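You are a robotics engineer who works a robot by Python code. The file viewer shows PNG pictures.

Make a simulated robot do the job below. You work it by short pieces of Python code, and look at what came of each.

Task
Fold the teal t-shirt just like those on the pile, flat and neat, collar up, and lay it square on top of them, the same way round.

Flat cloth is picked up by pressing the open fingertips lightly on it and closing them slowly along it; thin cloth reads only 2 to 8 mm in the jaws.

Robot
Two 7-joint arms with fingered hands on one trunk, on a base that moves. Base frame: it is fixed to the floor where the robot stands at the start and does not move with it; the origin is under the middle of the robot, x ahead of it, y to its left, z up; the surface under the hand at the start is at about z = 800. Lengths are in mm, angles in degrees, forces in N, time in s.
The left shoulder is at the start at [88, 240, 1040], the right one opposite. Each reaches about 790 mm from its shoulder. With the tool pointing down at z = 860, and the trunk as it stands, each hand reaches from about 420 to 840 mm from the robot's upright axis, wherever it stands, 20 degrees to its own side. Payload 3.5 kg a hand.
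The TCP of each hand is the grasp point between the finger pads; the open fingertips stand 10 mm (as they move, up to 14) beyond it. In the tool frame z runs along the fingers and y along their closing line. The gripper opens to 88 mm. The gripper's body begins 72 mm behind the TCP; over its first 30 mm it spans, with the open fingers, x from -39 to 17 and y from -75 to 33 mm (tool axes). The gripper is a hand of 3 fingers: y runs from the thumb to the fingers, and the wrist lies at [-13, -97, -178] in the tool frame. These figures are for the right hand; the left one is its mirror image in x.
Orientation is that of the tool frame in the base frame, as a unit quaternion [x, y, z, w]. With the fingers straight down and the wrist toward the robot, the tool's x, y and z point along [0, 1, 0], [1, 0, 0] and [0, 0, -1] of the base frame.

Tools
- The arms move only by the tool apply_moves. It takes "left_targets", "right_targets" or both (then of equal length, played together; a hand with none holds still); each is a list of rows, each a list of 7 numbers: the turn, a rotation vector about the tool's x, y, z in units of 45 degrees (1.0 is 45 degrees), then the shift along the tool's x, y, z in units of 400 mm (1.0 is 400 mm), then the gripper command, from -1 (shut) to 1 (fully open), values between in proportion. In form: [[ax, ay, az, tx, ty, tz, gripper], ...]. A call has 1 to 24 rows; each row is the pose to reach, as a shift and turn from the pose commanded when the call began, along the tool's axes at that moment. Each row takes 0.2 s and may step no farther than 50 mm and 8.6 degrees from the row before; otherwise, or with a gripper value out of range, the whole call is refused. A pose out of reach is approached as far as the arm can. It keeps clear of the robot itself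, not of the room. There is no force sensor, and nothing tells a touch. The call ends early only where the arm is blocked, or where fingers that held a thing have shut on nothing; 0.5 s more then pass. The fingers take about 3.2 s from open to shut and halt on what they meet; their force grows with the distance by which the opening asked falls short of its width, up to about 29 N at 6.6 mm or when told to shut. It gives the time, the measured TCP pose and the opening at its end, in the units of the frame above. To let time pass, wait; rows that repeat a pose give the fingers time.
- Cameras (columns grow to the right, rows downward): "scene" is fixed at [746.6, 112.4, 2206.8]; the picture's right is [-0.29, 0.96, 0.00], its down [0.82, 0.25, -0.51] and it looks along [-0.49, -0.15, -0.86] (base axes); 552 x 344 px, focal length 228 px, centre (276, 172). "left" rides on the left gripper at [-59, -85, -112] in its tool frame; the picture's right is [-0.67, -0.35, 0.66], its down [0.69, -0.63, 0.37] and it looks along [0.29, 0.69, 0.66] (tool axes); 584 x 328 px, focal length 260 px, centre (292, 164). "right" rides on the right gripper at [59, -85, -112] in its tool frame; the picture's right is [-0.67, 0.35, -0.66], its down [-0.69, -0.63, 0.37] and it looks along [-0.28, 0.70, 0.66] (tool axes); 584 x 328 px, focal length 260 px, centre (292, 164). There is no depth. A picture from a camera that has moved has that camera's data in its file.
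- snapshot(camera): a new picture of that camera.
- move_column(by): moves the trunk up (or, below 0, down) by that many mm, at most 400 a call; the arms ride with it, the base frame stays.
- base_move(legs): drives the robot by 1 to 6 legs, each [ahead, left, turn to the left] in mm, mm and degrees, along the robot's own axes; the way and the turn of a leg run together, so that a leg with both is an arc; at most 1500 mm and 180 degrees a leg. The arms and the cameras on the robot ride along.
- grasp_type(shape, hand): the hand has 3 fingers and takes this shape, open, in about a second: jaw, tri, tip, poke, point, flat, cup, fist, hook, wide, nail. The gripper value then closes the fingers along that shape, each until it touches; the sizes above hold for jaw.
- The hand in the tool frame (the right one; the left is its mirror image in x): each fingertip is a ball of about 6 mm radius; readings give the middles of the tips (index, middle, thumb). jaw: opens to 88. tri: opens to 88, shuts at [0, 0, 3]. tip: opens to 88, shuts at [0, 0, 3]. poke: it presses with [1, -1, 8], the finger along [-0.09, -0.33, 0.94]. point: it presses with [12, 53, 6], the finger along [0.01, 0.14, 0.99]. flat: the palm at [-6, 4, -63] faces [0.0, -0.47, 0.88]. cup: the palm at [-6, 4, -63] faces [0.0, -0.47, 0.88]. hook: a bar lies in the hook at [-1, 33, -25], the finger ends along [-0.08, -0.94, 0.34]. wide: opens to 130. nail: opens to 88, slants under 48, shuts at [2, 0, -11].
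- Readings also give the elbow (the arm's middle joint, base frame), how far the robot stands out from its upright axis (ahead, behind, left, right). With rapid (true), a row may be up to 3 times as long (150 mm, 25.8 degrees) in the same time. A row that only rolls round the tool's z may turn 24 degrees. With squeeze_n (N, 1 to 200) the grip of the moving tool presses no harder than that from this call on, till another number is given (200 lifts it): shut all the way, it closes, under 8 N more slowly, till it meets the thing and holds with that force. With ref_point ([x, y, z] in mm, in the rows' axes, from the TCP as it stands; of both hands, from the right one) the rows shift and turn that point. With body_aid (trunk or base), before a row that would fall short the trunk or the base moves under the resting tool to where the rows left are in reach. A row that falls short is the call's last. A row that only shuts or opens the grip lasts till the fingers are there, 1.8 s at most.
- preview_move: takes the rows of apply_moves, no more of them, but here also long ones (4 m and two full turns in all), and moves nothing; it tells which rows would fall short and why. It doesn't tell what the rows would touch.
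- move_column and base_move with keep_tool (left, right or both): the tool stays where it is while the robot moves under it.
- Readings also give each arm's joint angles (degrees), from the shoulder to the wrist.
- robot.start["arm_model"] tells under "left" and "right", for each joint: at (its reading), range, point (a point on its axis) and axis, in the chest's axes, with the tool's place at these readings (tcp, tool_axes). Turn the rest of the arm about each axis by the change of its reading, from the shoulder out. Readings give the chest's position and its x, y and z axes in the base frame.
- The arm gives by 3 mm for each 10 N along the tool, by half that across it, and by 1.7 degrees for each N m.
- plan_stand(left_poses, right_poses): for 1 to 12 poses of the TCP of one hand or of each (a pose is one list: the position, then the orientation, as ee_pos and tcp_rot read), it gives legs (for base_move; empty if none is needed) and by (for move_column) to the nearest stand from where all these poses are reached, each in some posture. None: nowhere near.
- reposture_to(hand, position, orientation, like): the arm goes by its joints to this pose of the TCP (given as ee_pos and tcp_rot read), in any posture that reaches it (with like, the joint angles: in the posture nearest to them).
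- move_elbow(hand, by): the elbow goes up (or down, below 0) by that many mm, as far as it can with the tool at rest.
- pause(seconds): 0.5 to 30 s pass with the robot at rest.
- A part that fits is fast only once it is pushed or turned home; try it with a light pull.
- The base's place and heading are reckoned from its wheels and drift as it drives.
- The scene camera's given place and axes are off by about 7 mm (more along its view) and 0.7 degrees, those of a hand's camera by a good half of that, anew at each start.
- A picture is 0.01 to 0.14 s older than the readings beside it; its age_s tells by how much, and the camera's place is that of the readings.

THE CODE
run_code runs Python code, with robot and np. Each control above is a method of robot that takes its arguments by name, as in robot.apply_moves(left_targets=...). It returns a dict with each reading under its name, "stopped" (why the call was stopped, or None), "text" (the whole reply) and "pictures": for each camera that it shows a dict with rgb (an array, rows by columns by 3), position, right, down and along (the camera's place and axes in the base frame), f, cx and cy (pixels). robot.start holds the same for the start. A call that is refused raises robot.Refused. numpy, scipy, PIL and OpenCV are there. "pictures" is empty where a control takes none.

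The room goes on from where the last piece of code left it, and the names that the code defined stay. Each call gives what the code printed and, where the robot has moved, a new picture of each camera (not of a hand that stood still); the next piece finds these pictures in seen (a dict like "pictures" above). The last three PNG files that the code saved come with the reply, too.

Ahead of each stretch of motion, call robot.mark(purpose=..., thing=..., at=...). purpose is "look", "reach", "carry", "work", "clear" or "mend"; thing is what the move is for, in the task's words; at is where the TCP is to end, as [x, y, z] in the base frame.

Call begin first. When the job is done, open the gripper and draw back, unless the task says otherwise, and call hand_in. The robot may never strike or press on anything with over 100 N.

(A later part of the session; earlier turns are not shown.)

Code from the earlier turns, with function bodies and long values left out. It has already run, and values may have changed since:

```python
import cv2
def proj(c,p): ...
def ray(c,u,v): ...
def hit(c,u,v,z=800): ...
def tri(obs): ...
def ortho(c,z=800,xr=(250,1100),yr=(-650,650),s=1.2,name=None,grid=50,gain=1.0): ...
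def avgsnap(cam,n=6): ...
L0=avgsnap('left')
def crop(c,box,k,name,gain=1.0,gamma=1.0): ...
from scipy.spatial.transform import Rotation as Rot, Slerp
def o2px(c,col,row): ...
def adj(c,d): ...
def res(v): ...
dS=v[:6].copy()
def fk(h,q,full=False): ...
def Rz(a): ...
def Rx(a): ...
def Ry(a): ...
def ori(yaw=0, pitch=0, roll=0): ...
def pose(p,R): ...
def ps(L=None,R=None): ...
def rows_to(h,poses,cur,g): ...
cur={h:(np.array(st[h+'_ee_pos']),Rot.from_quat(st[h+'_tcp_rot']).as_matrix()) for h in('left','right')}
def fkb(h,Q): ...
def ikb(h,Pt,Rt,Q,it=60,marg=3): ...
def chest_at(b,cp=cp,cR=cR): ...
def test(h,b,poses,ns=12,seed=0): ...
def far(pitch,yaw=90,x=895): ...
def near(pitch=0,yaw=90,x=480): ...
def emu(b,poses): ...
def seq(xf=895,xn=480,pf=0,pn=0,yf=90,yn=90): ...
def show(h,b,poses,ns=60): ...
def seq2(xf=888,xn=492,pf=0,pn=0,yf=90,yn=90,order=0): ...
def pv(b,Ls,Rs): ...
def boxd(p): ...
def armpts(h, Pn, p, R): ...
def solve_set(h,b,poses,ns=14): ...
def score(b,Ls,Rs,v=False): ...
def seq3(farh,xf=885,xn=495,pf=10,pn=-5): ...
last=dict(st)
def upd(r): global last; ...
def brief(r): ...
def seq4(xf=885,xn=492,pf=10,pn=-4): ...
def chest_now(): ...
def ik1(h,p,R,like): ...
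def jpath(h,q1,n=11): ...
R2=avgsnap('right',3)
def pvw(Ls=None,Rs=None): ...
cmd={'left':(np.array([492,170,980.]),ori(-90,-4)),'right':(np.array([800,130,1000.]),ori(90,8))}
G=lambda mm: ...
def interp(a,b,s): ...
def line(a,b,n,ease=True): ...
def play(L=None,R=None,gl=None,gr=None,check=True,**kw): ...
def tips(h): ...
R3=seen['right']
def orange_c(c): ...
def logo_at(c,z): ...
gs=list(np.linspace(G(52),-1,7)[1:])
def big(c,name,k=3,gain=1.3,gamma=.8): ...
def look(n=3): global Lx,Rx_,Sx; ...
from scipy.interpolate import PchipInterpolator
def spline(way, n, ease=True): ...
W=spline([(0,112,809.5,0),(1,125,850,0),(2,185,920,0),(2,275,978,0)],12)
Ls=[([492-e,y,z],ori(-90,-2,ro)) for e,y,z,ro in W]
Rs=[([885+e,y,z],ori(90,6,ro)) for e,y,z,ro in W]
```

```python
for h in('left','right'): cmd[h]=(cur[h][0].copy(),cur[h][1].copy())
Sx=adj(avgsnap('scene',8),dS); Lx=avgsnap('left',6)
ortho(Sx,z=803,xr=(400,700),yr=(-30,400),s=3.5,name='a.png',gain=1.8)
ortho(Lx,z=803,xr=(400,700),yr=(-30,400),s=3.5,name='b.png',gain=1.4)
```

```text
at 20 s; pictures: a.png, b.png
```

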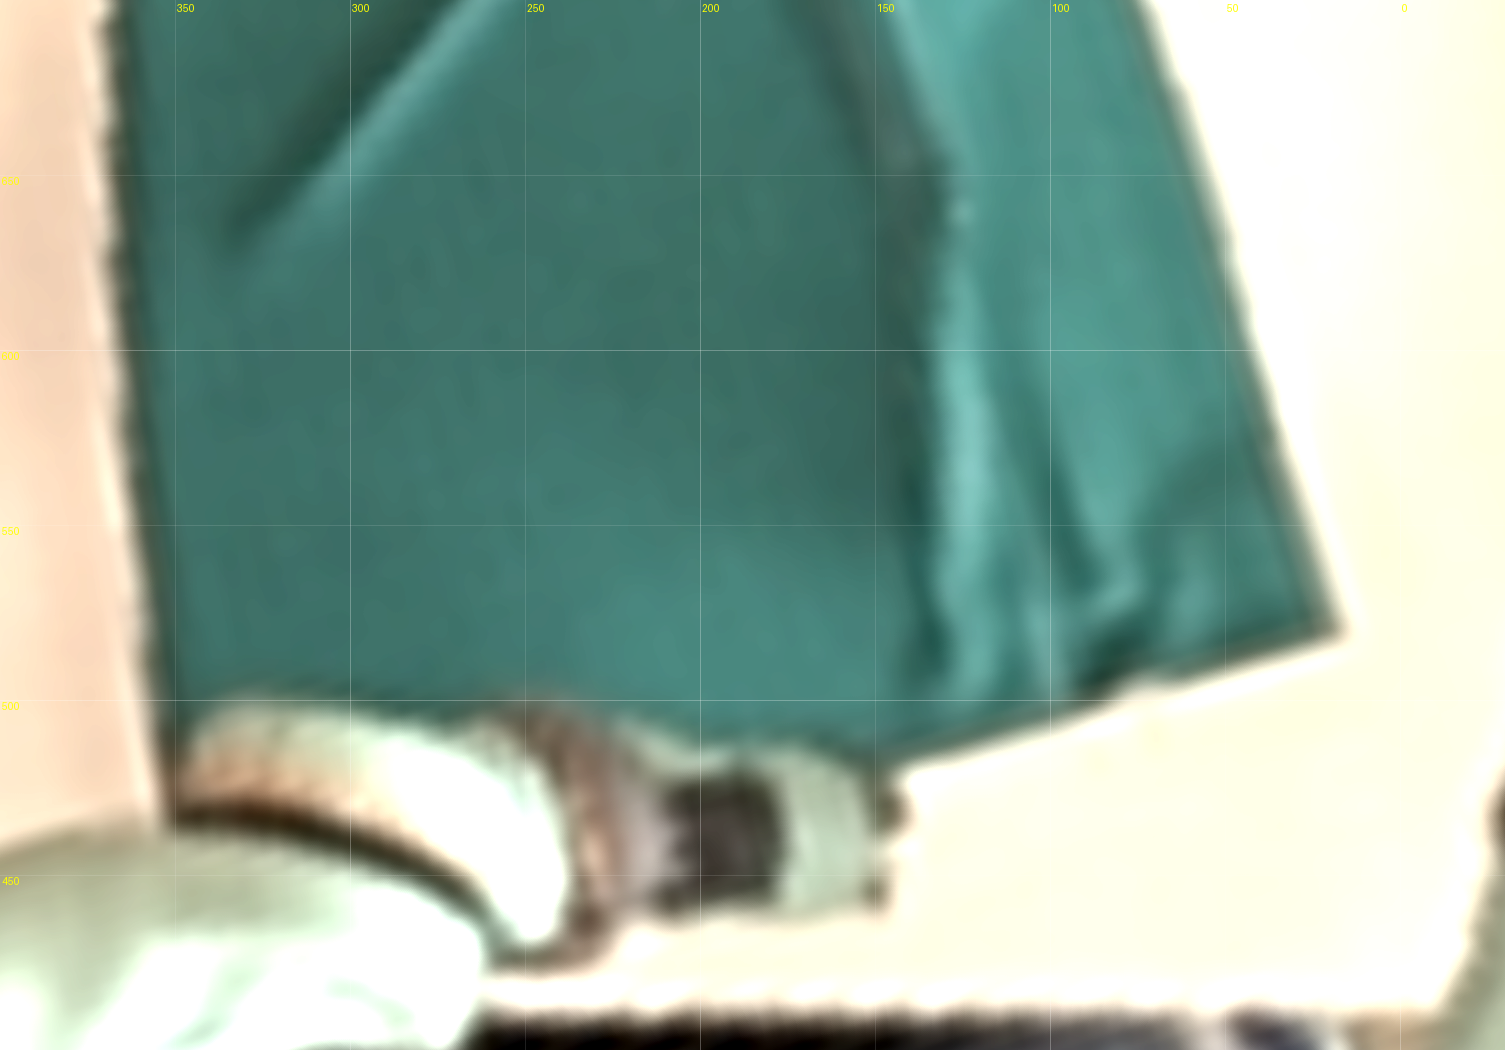

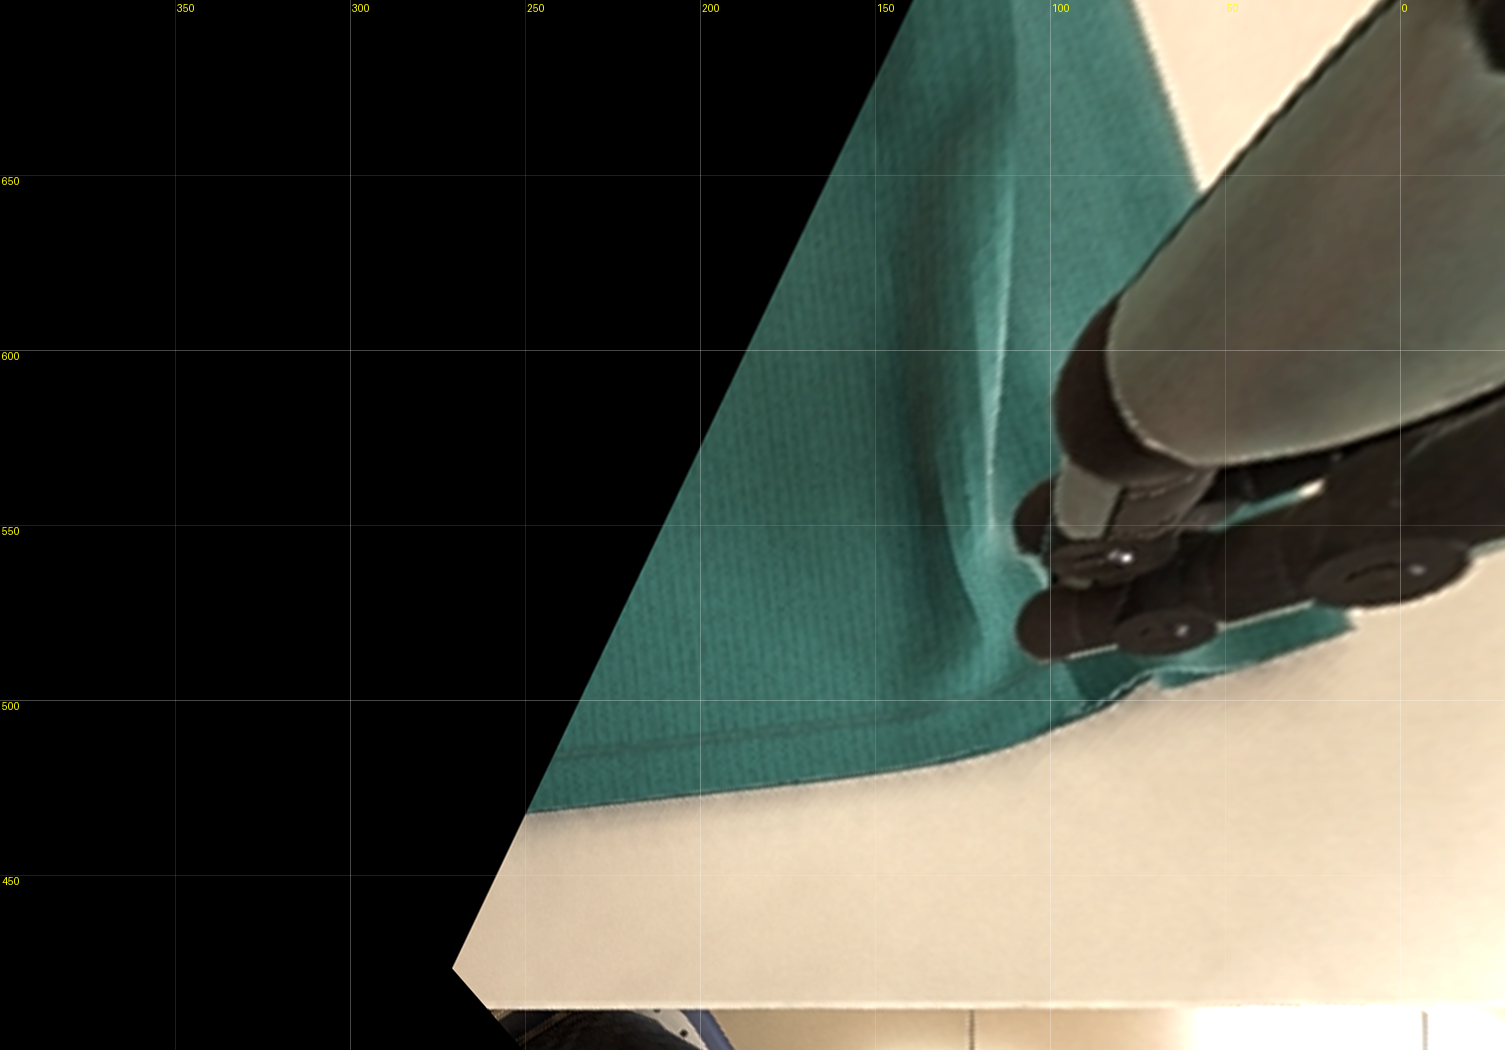

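```python
def level(h,yaw,bias=0.3,T=None):
    T=np.array(last[h+'_fingertips'] if T is None else T,float); T[2,2]-=bias   # thumb to stand lower by bias
    n=np.cross(T[0]-T[2],T[1]-T[2]); n/=np.linalg.norm(n); n*=np.sign(n[2])
    ax=np.cross(n,[0,0,1.]); Rl=Rot.from_rotvec(ax).as_matrix()
    return ori(yaw)@Rl
robot.mark(purpose='mend',thing='teal t-shirt, take the hem anew',at=[533,96,808])
Rg=level('left',-74,.3,[[-5,40,2.5],[9.2,40,3.4],[0,-41,2.0]])
r=play(line(cmd['left'],([533,96,832],Rg),8),None,G(68))
print(tips('left'))
look()
```

```text
t 22.4 stopped None base [132.8, 147.6, 32.5] chest [181.6, 175.5, 1048.4]
left [532.8, 95.2, 832.3] gap 72.5 q [111.1, 5.4, -82.7, 90.7, 98.6, -49.3, 15.5] elbow [403.0, 456.0, 1061.0] tips [[-5.2, 36.0, 6.3], [9.8, 40.2, 2.6], [0.9, -41.5, 3.2]]
right [887.2, 172.4, 908.8] gap 4.3 q [78.6, 74.1, -48.8, 64.6, 135.2, -83.4, -30.3] elbow [642.0, -87.0, 1052.0] tips [[6.2, 10.3, 4.1], [-6.4, 8.2, 3.2], [2.7, -2.1, 0.1]]
left dev [-0.2 -0.8  0.3] [-0.1  0.  -0.4]
right dev [ 0.2 -0.9 -0.5] [0.2 0.  0. ]
[[537.9   59.15 826.22]
 [553.21  59.14 830.91]
 [522.7  135.41 828.55]]
at 22 s; pictures: scene, left, a.png, b.png, c.png
```

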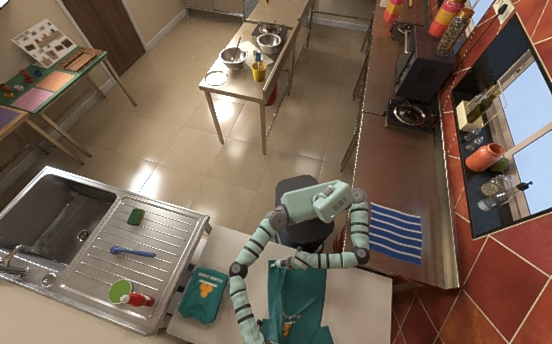

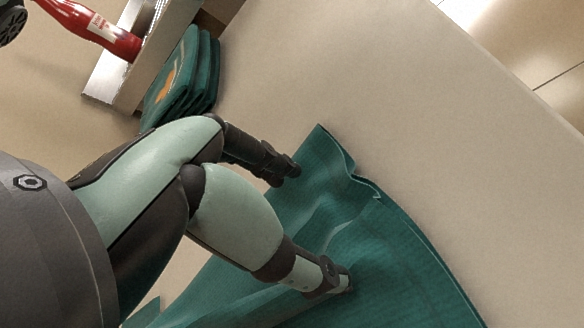

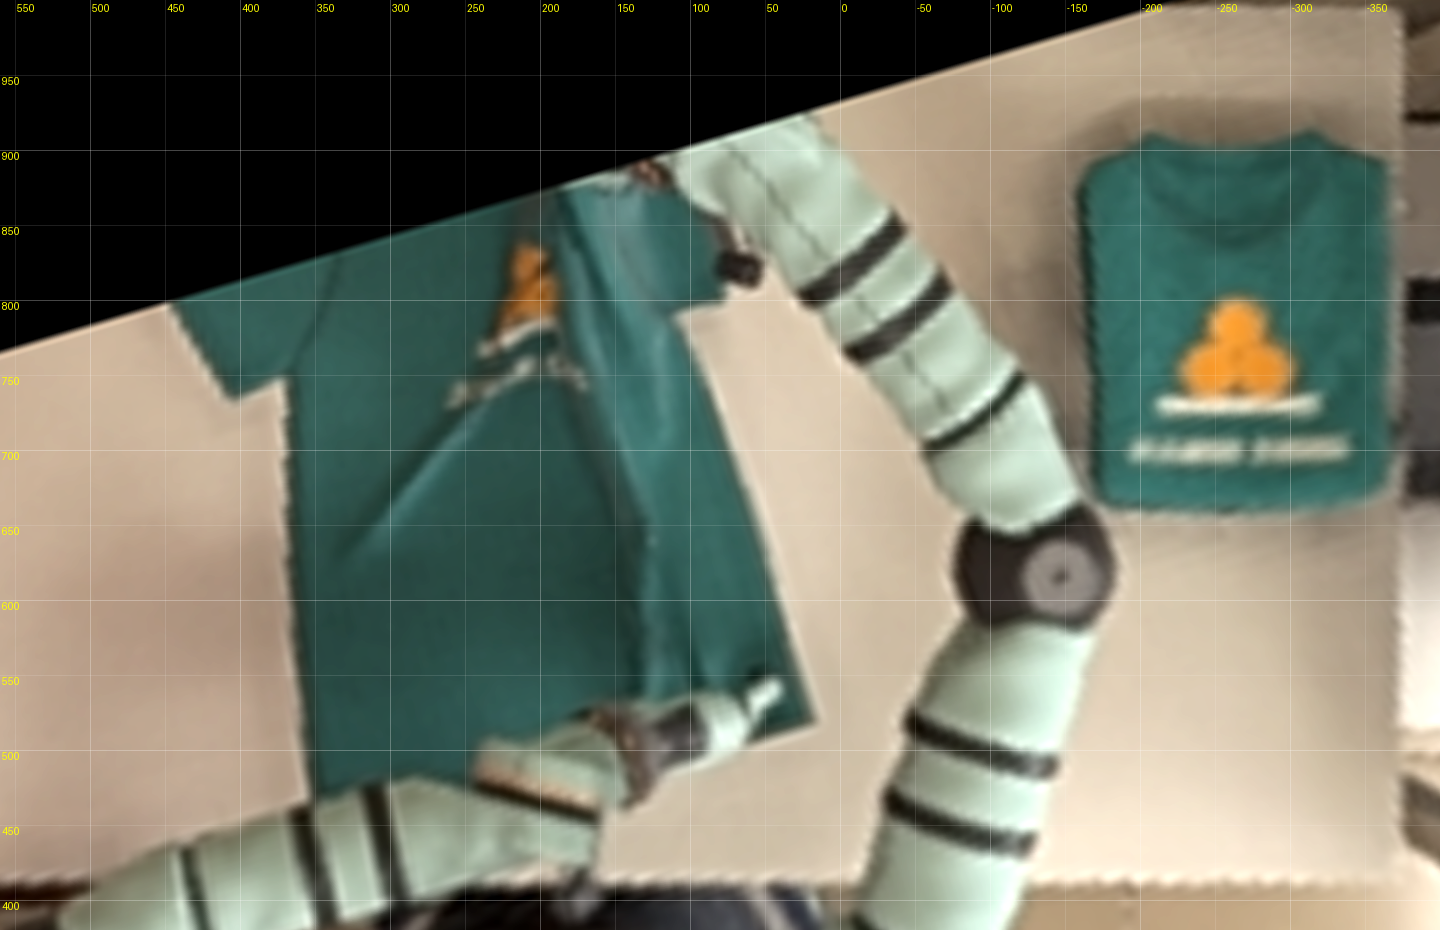

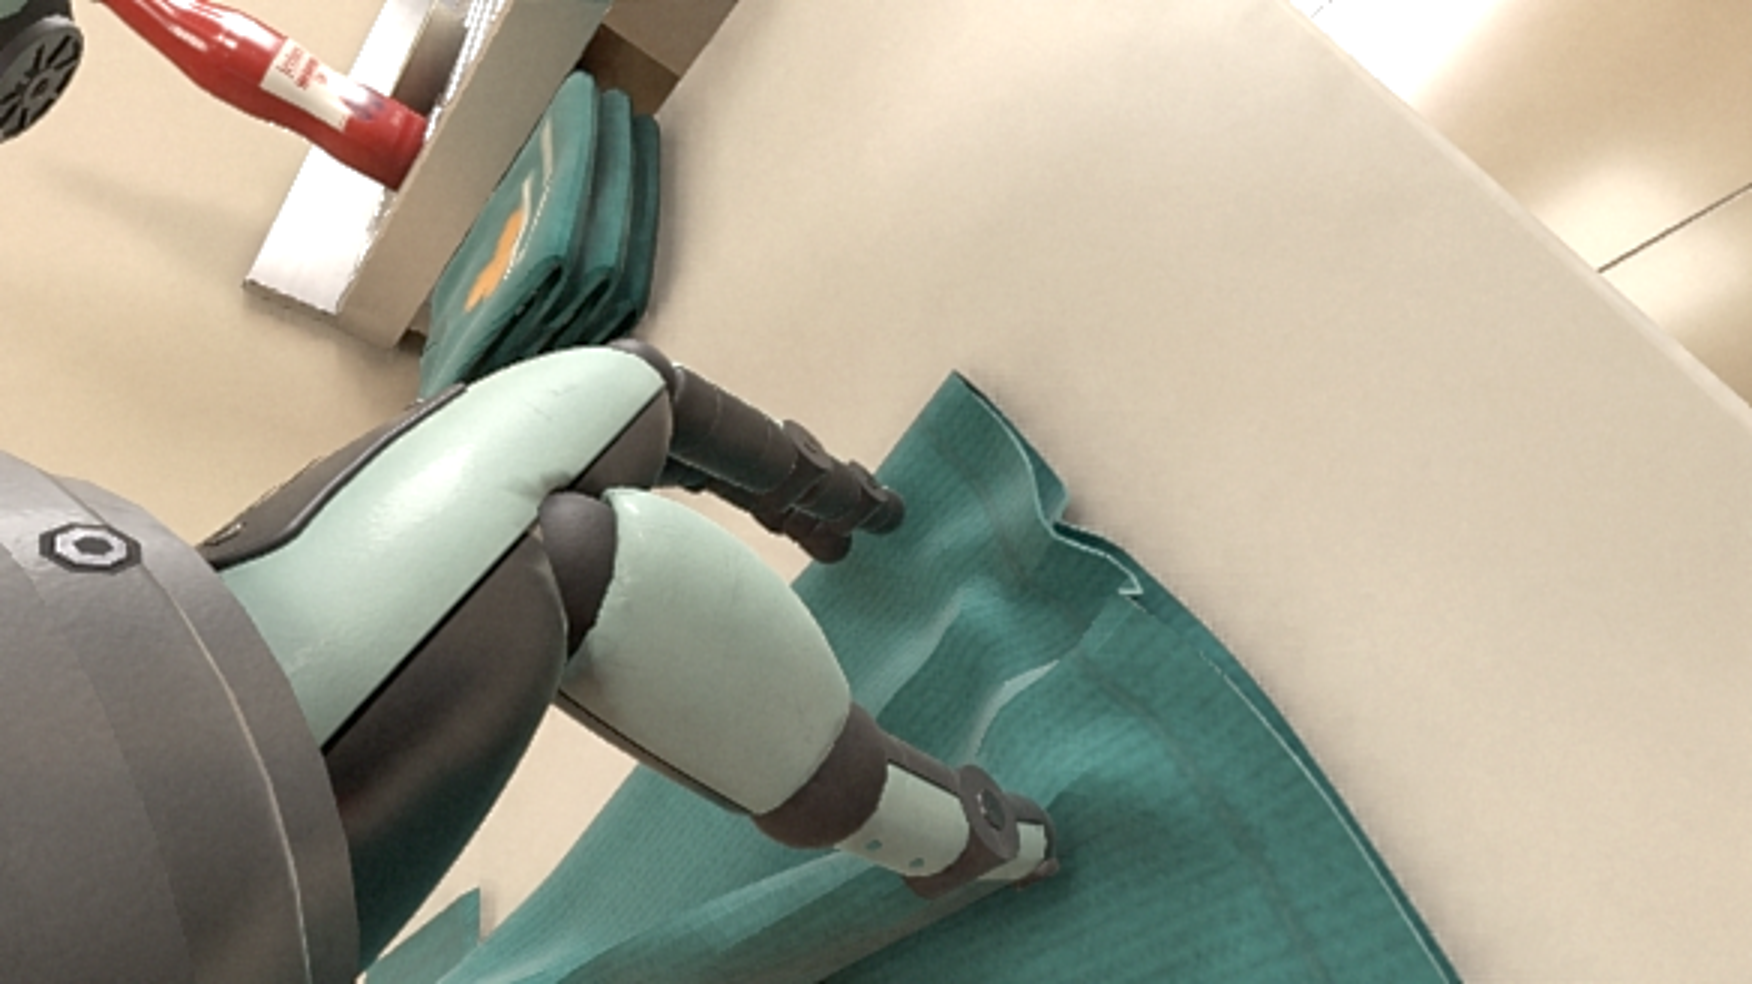

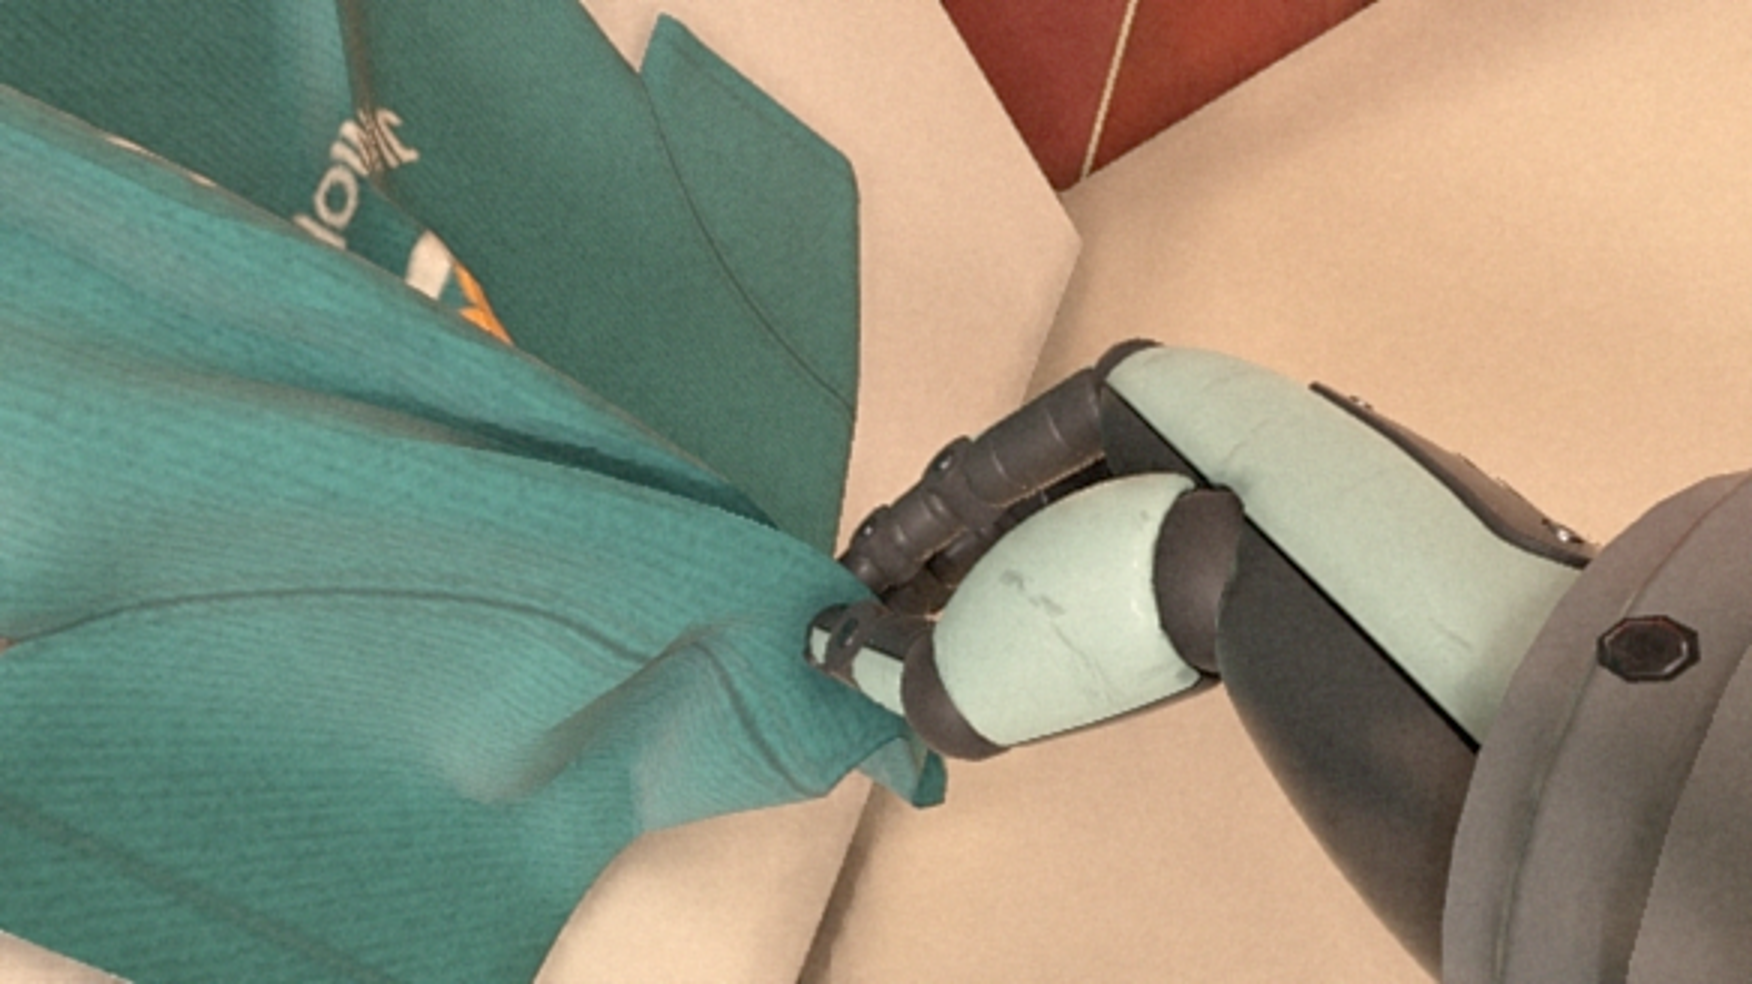

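```python
r=robot.snapshot(camera='left'); print(r['text'])
```

```text
taken
at 22 s; pictures: none, as the robot has not moved
```

```python
r=play(line(cmd['left'],([533,96,813],ori(-74,0,0)),3),None)
print(tips('left'))
```

```text
t 23.5 stopped None base [132.8, 147.6, 32.5] chest [181.5, 175.7, 1048.4]
left [533.2, 95.7, 812.9] gap 72.5 q [108.3, 3.8, -83.3, 87.0, 102.4, -50.1, 11.8] elbow [404.0, 452.0, 1044.0] tips [[-4.9, 39.0, 5.0], [9.8, 40.2, 2.6], [0.9, -41.5, 3.2]]
right [887.1, 172.5, 908.9] gap 4.3 q [78.6, 74.1, -48.8, 64.6, 135.2, -83.4, -30.3] elbow [642.0, -87.0, 1052.0] tips [[6.2, 10.3, 4.1], [-6.4, 8.2, 3.2], [2.7, -2.1, 0.1]]
left dev [ 0.2 -0.3 -0.1] [ 0.  -0.1 -0. ]
right dev [ 0.1 -0.8 -0.4] [0.2 0.  0. ]
[[539.24  56.86 807.9 ]
 [553.7   59.75 810.33]
 [522.64 135.84 809.69]]
at 23 s; pictures: scene, left
```

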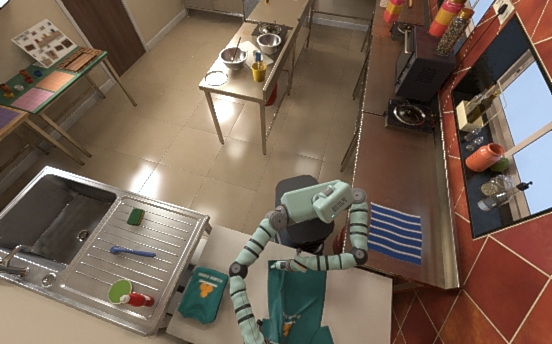

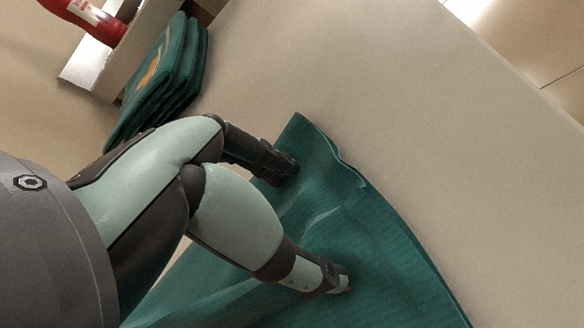

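```python
r=play(line(cmd['left'],([533,96,807.5],ori(-74,0,-0.5)),2),None)
print(tips('left'))
```

```text
t 24.4 stopped None base [132.8, 147.5, 32.5] chest [180.8, 175.3, 1048.5]
left [533.6, 93.7, 811.3] gap 44.8 q [107.5, 3.8, -83.2, 86.8, 101.8, -49.2, 11.1] elbow [403.0, 453.0, 1039.0] tips [[-5.7, 31.4, 5.5], [9.1, 27.9, 2.8], [-1.5, -13.8, 1.2]]
right [887.1, 172.4, 909.0] gap 4.3 q [78.7, 73.9, -48.8, 64.2, 135.2, -83.5, -30.4] elbow [642.0, -86.0, 1052.0] tips [[6.2, 10.3, 4.1], [-6.4, 8.2, 3.2], [2.7, -2.1, 0.1]]
left dev [ 0.6 -2.3  3.8] [-0.4 -0.1  0.1]
right dev [ 0.1 -0.9 -0.3] [0.2 0.  0. ]
[[536.84  61.87 806.31]
 [550.09  69.38 808.92]
 [528.34 106.52 809.88]]
at 24 s; pictures: scene, left
```

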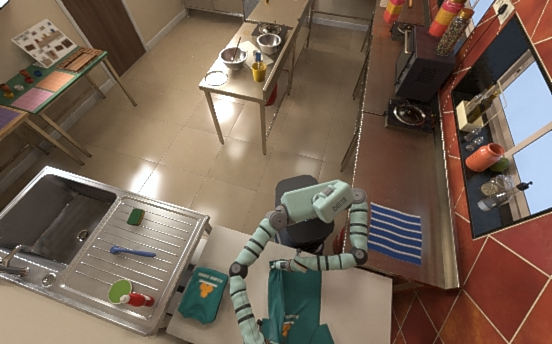

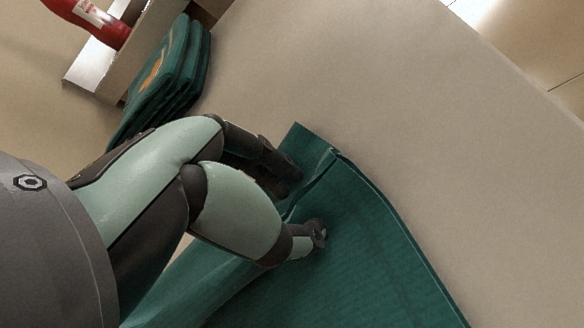

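```python
big(avgsnap('left',3),'d.png')
gs=list(np.linspace(G(45),-1,5)[1:])
r=play([cmd['left']]*4,None,gs)
print(tips('left'))
Lx=avgsnap('left',4); big(Lx,'b.png')
ortho(adj(avgsnap('scene',4),dS),z=803,xr=(380,1000),yr=(-400,560),s=1.5,name='a.png',gain=1.3)
```

```text
t 26.8 stopped None base [132.8, 147.6, 32.5] chest [181.0, 175.6, 1048.4]
left [533.3, 94.9, 809.5] gap 12.7 q [107.4, 3.8, -83.4, 86.9, 101.8, -49.3, 11.1] elbow [403.0, 453.0, 1039.0] tips [[-0.4, 13.9, 2.3], [9.6, 10.0, 2.3], [-0.1, -1.2, -1.7]]
right [887.2, 172.8, 909.2] gap 4.3 q [78.7, 74.0, -48.8, 64.3, 135.2, -83.5, -30.3] elbow [642.0, -86.0, 1052.0] tips [[6.2, 10.3, 4.1], [-6.4, 8.2, 3.2], [2.7, -2.1, 0.1]]
left dev [ 0.3 -1.1  2. ] [-0.2 -0.1 -0. ]
right dev [ 0.2 -0.5 -0.1] [0.2 0.  0. ]
[[536.75  81.4  807.37]
 [545.29  87.9  807.3 ]
 [532.87  96.05 811.19]]
at 27 s; pictures: scene, left, d.png, b.png, a.png
```

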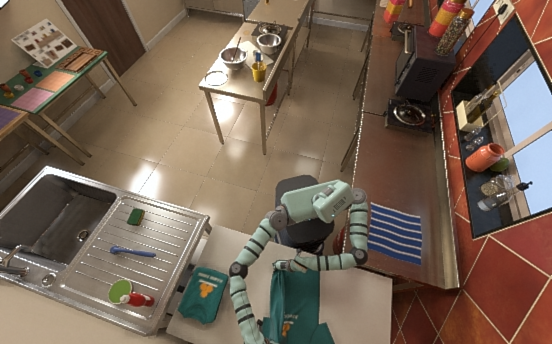

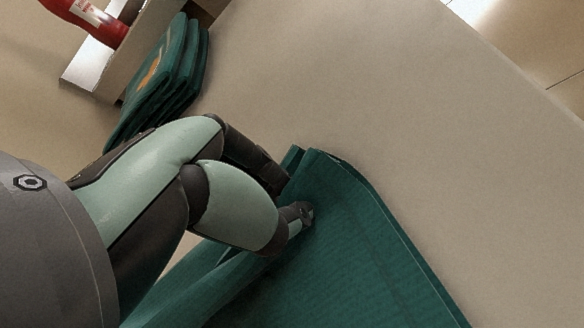

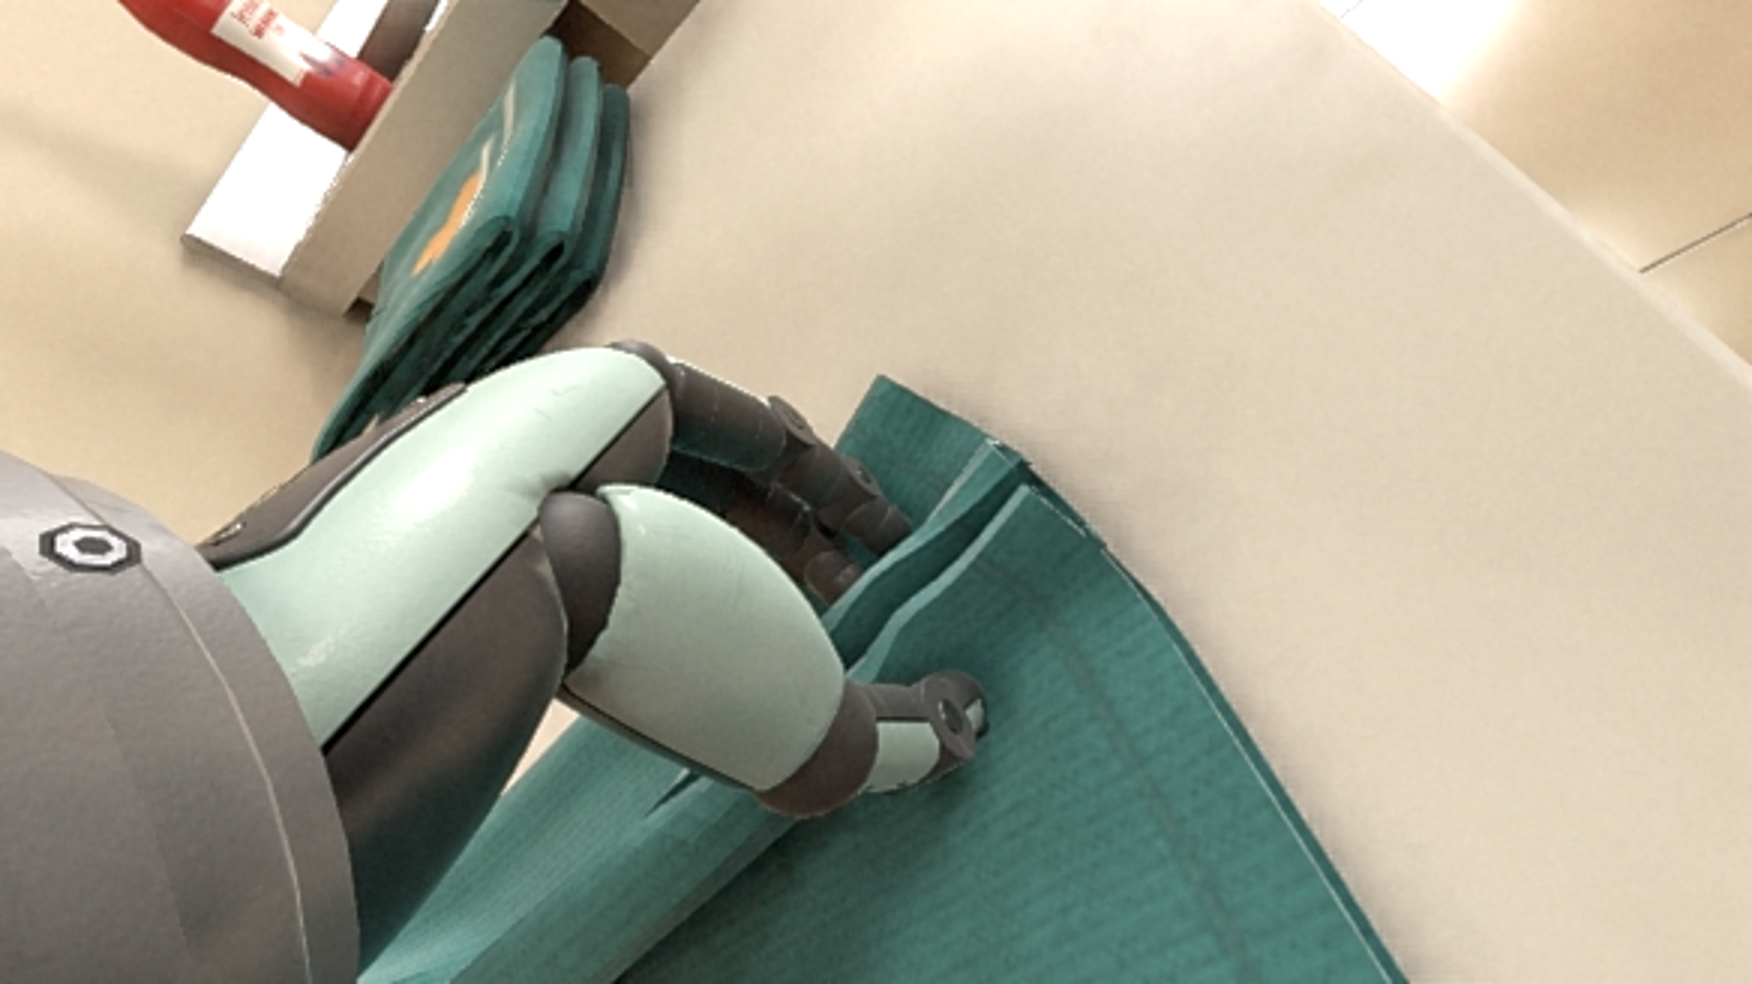

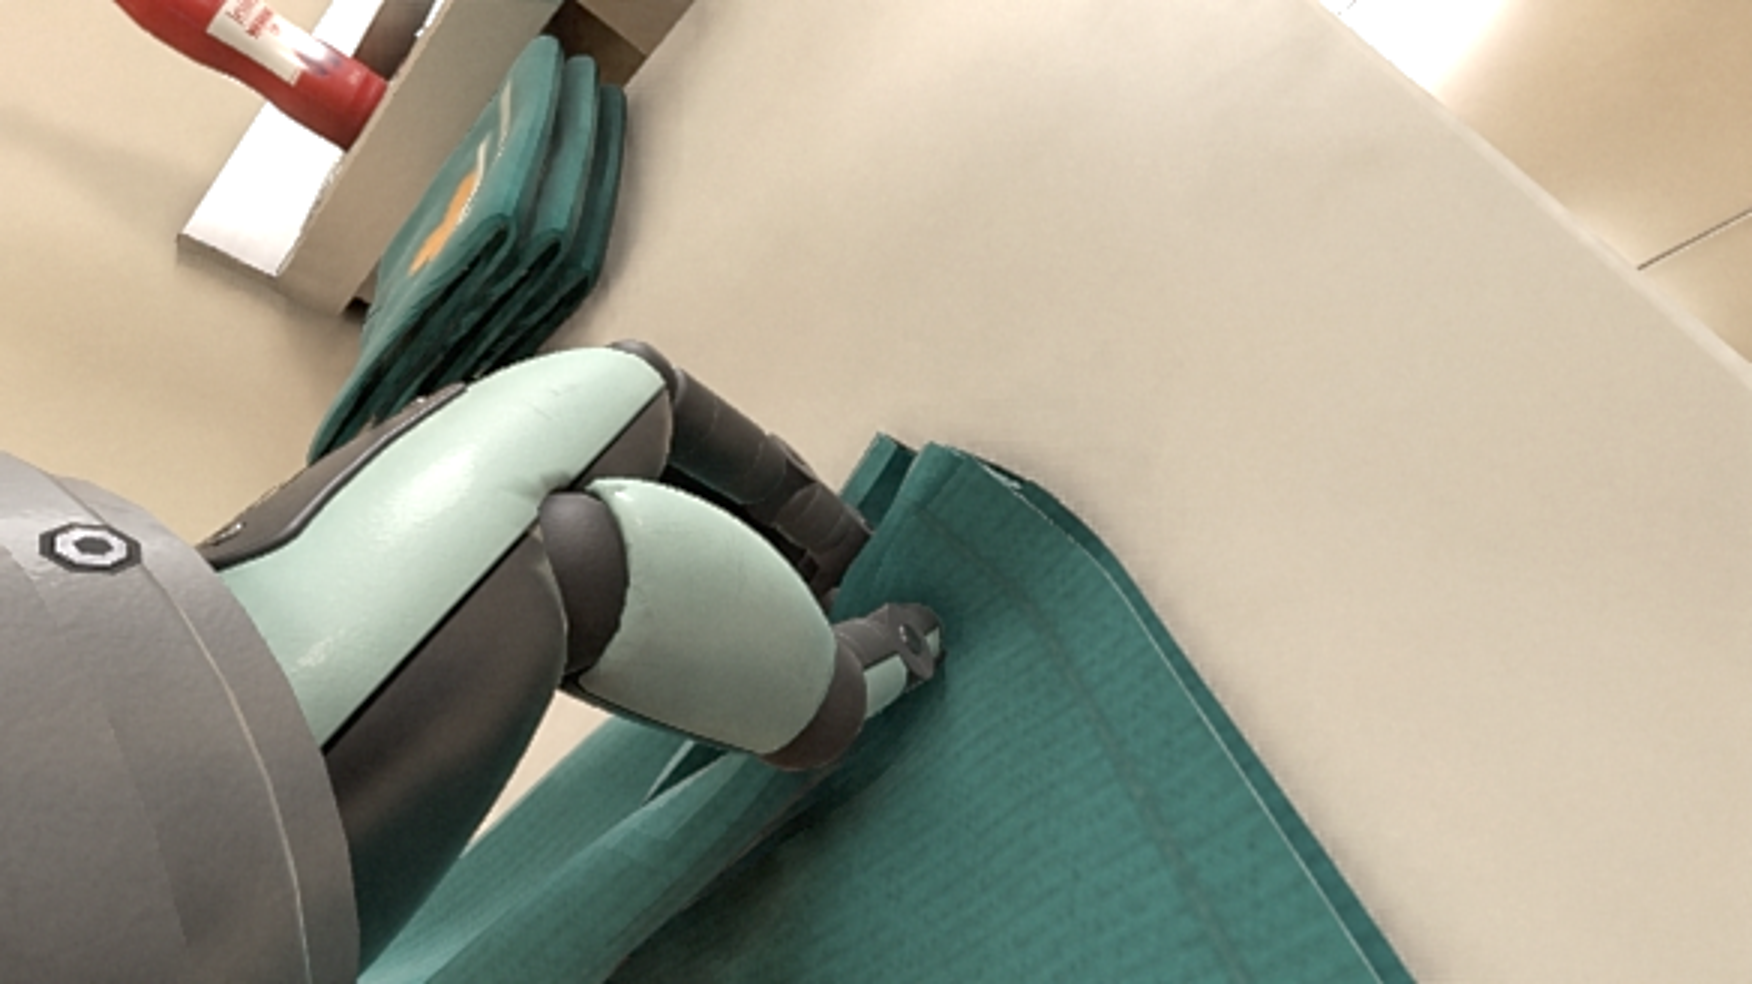

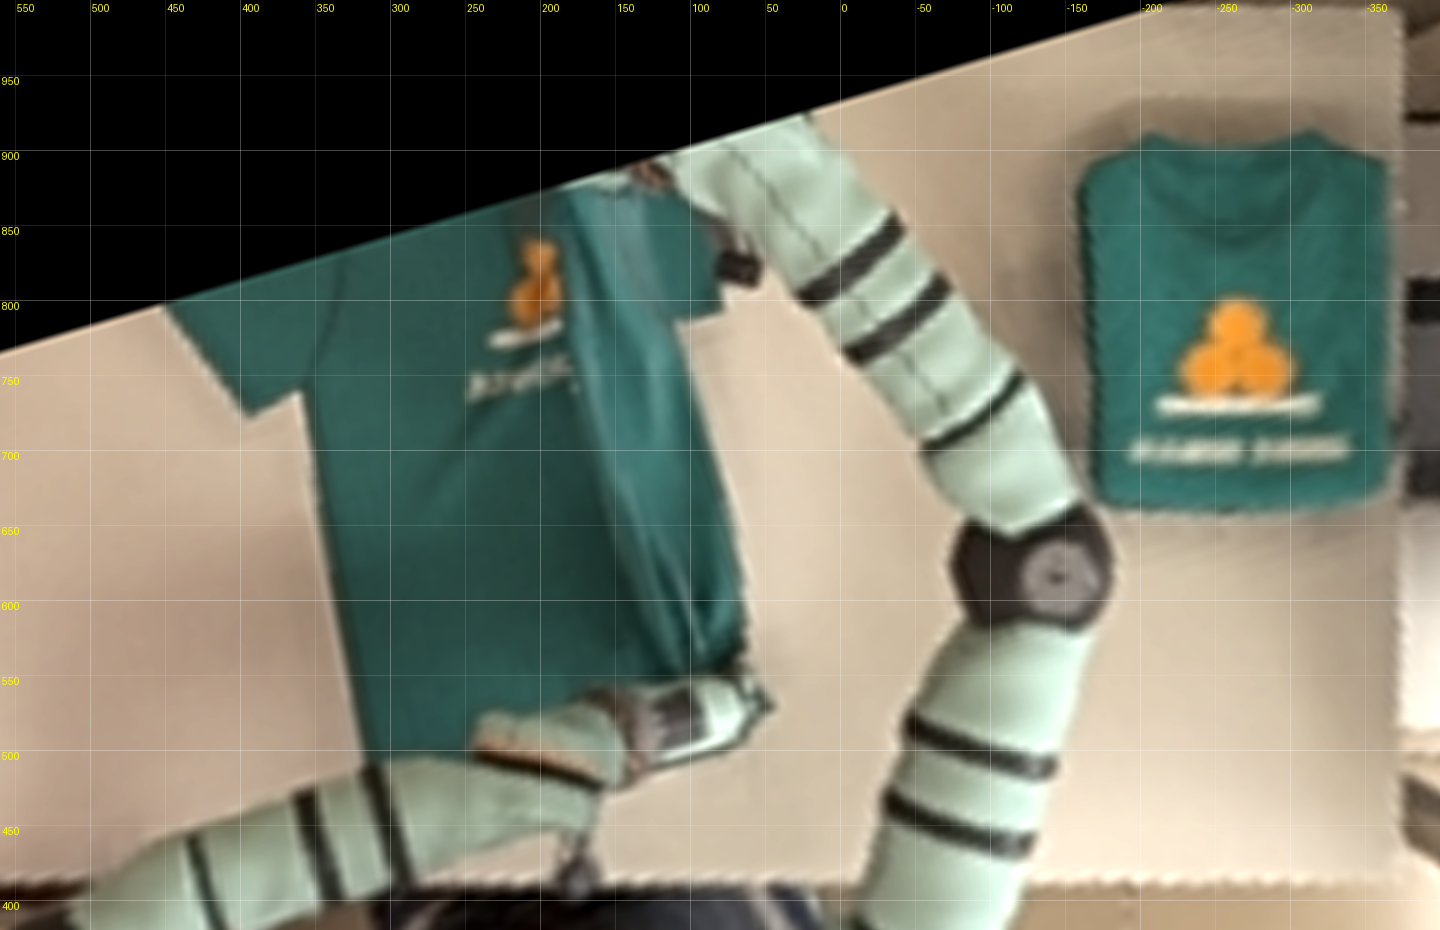

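```python
robot.mark(purpose='work',thing='teal t-shirt, fold the right side under',at=[887,266,978])
n=12
WL=spline([(533,96,807.5,-74),(524,108,850,-78),(504,165,910,-84),(497,238,958,-88)],n)
Ls=[([x,y,z],ori(yw,0,0)) for x,y,z,yw in WL]
Rs=line(cmd['right'],([887,266,978],ori(90,6)),n)
print([round(float(np.linalg.norm(np.array(a[0])-b[0]))) for a,b in zip(Ls,Rs)])
r=play(Ls,Rs)
look()
```

```text
[377, 378, 380, 383, 386, 389, 391, 391, 392, 392, 392, 392]
t 30.2 stopped None base [132.8, 147.6, 32.5] chest [181.4, 176.7, 1048.7]
left [497.6, 237.5, 958.0] gap 7.9 q [110.7, 31.5, -67.2, 103.1, 136.0, -72.9, -7.2] elbow [350.0, 575.0, 1107.0] tips [[-8.3, 14.3, 2.7], [10.4, 8.1, 3.1], [-6.6, 0.2, -1.0]]
right [887.0, 265.6, 978.2] gap 4.3 q [95.1, 61.1, -52.1, 51.7, 131.6, -91.6, -20.7] elbow [656.0, -1.0, 1083.0] tips [[6.2, 10.3, 4.1], [-6.4, 8.2, 3.2], [2.7, -2.1, 0.1]]
left dev [ 0.6 -0.5  0. ] [ 0.  -0.1 -0.1]
right dev [ 0.  -0.4  0.2] [0.1 0.2 0. ]
at 31 s; pictures: scene, right, left, a.png, b.png, c.png
```

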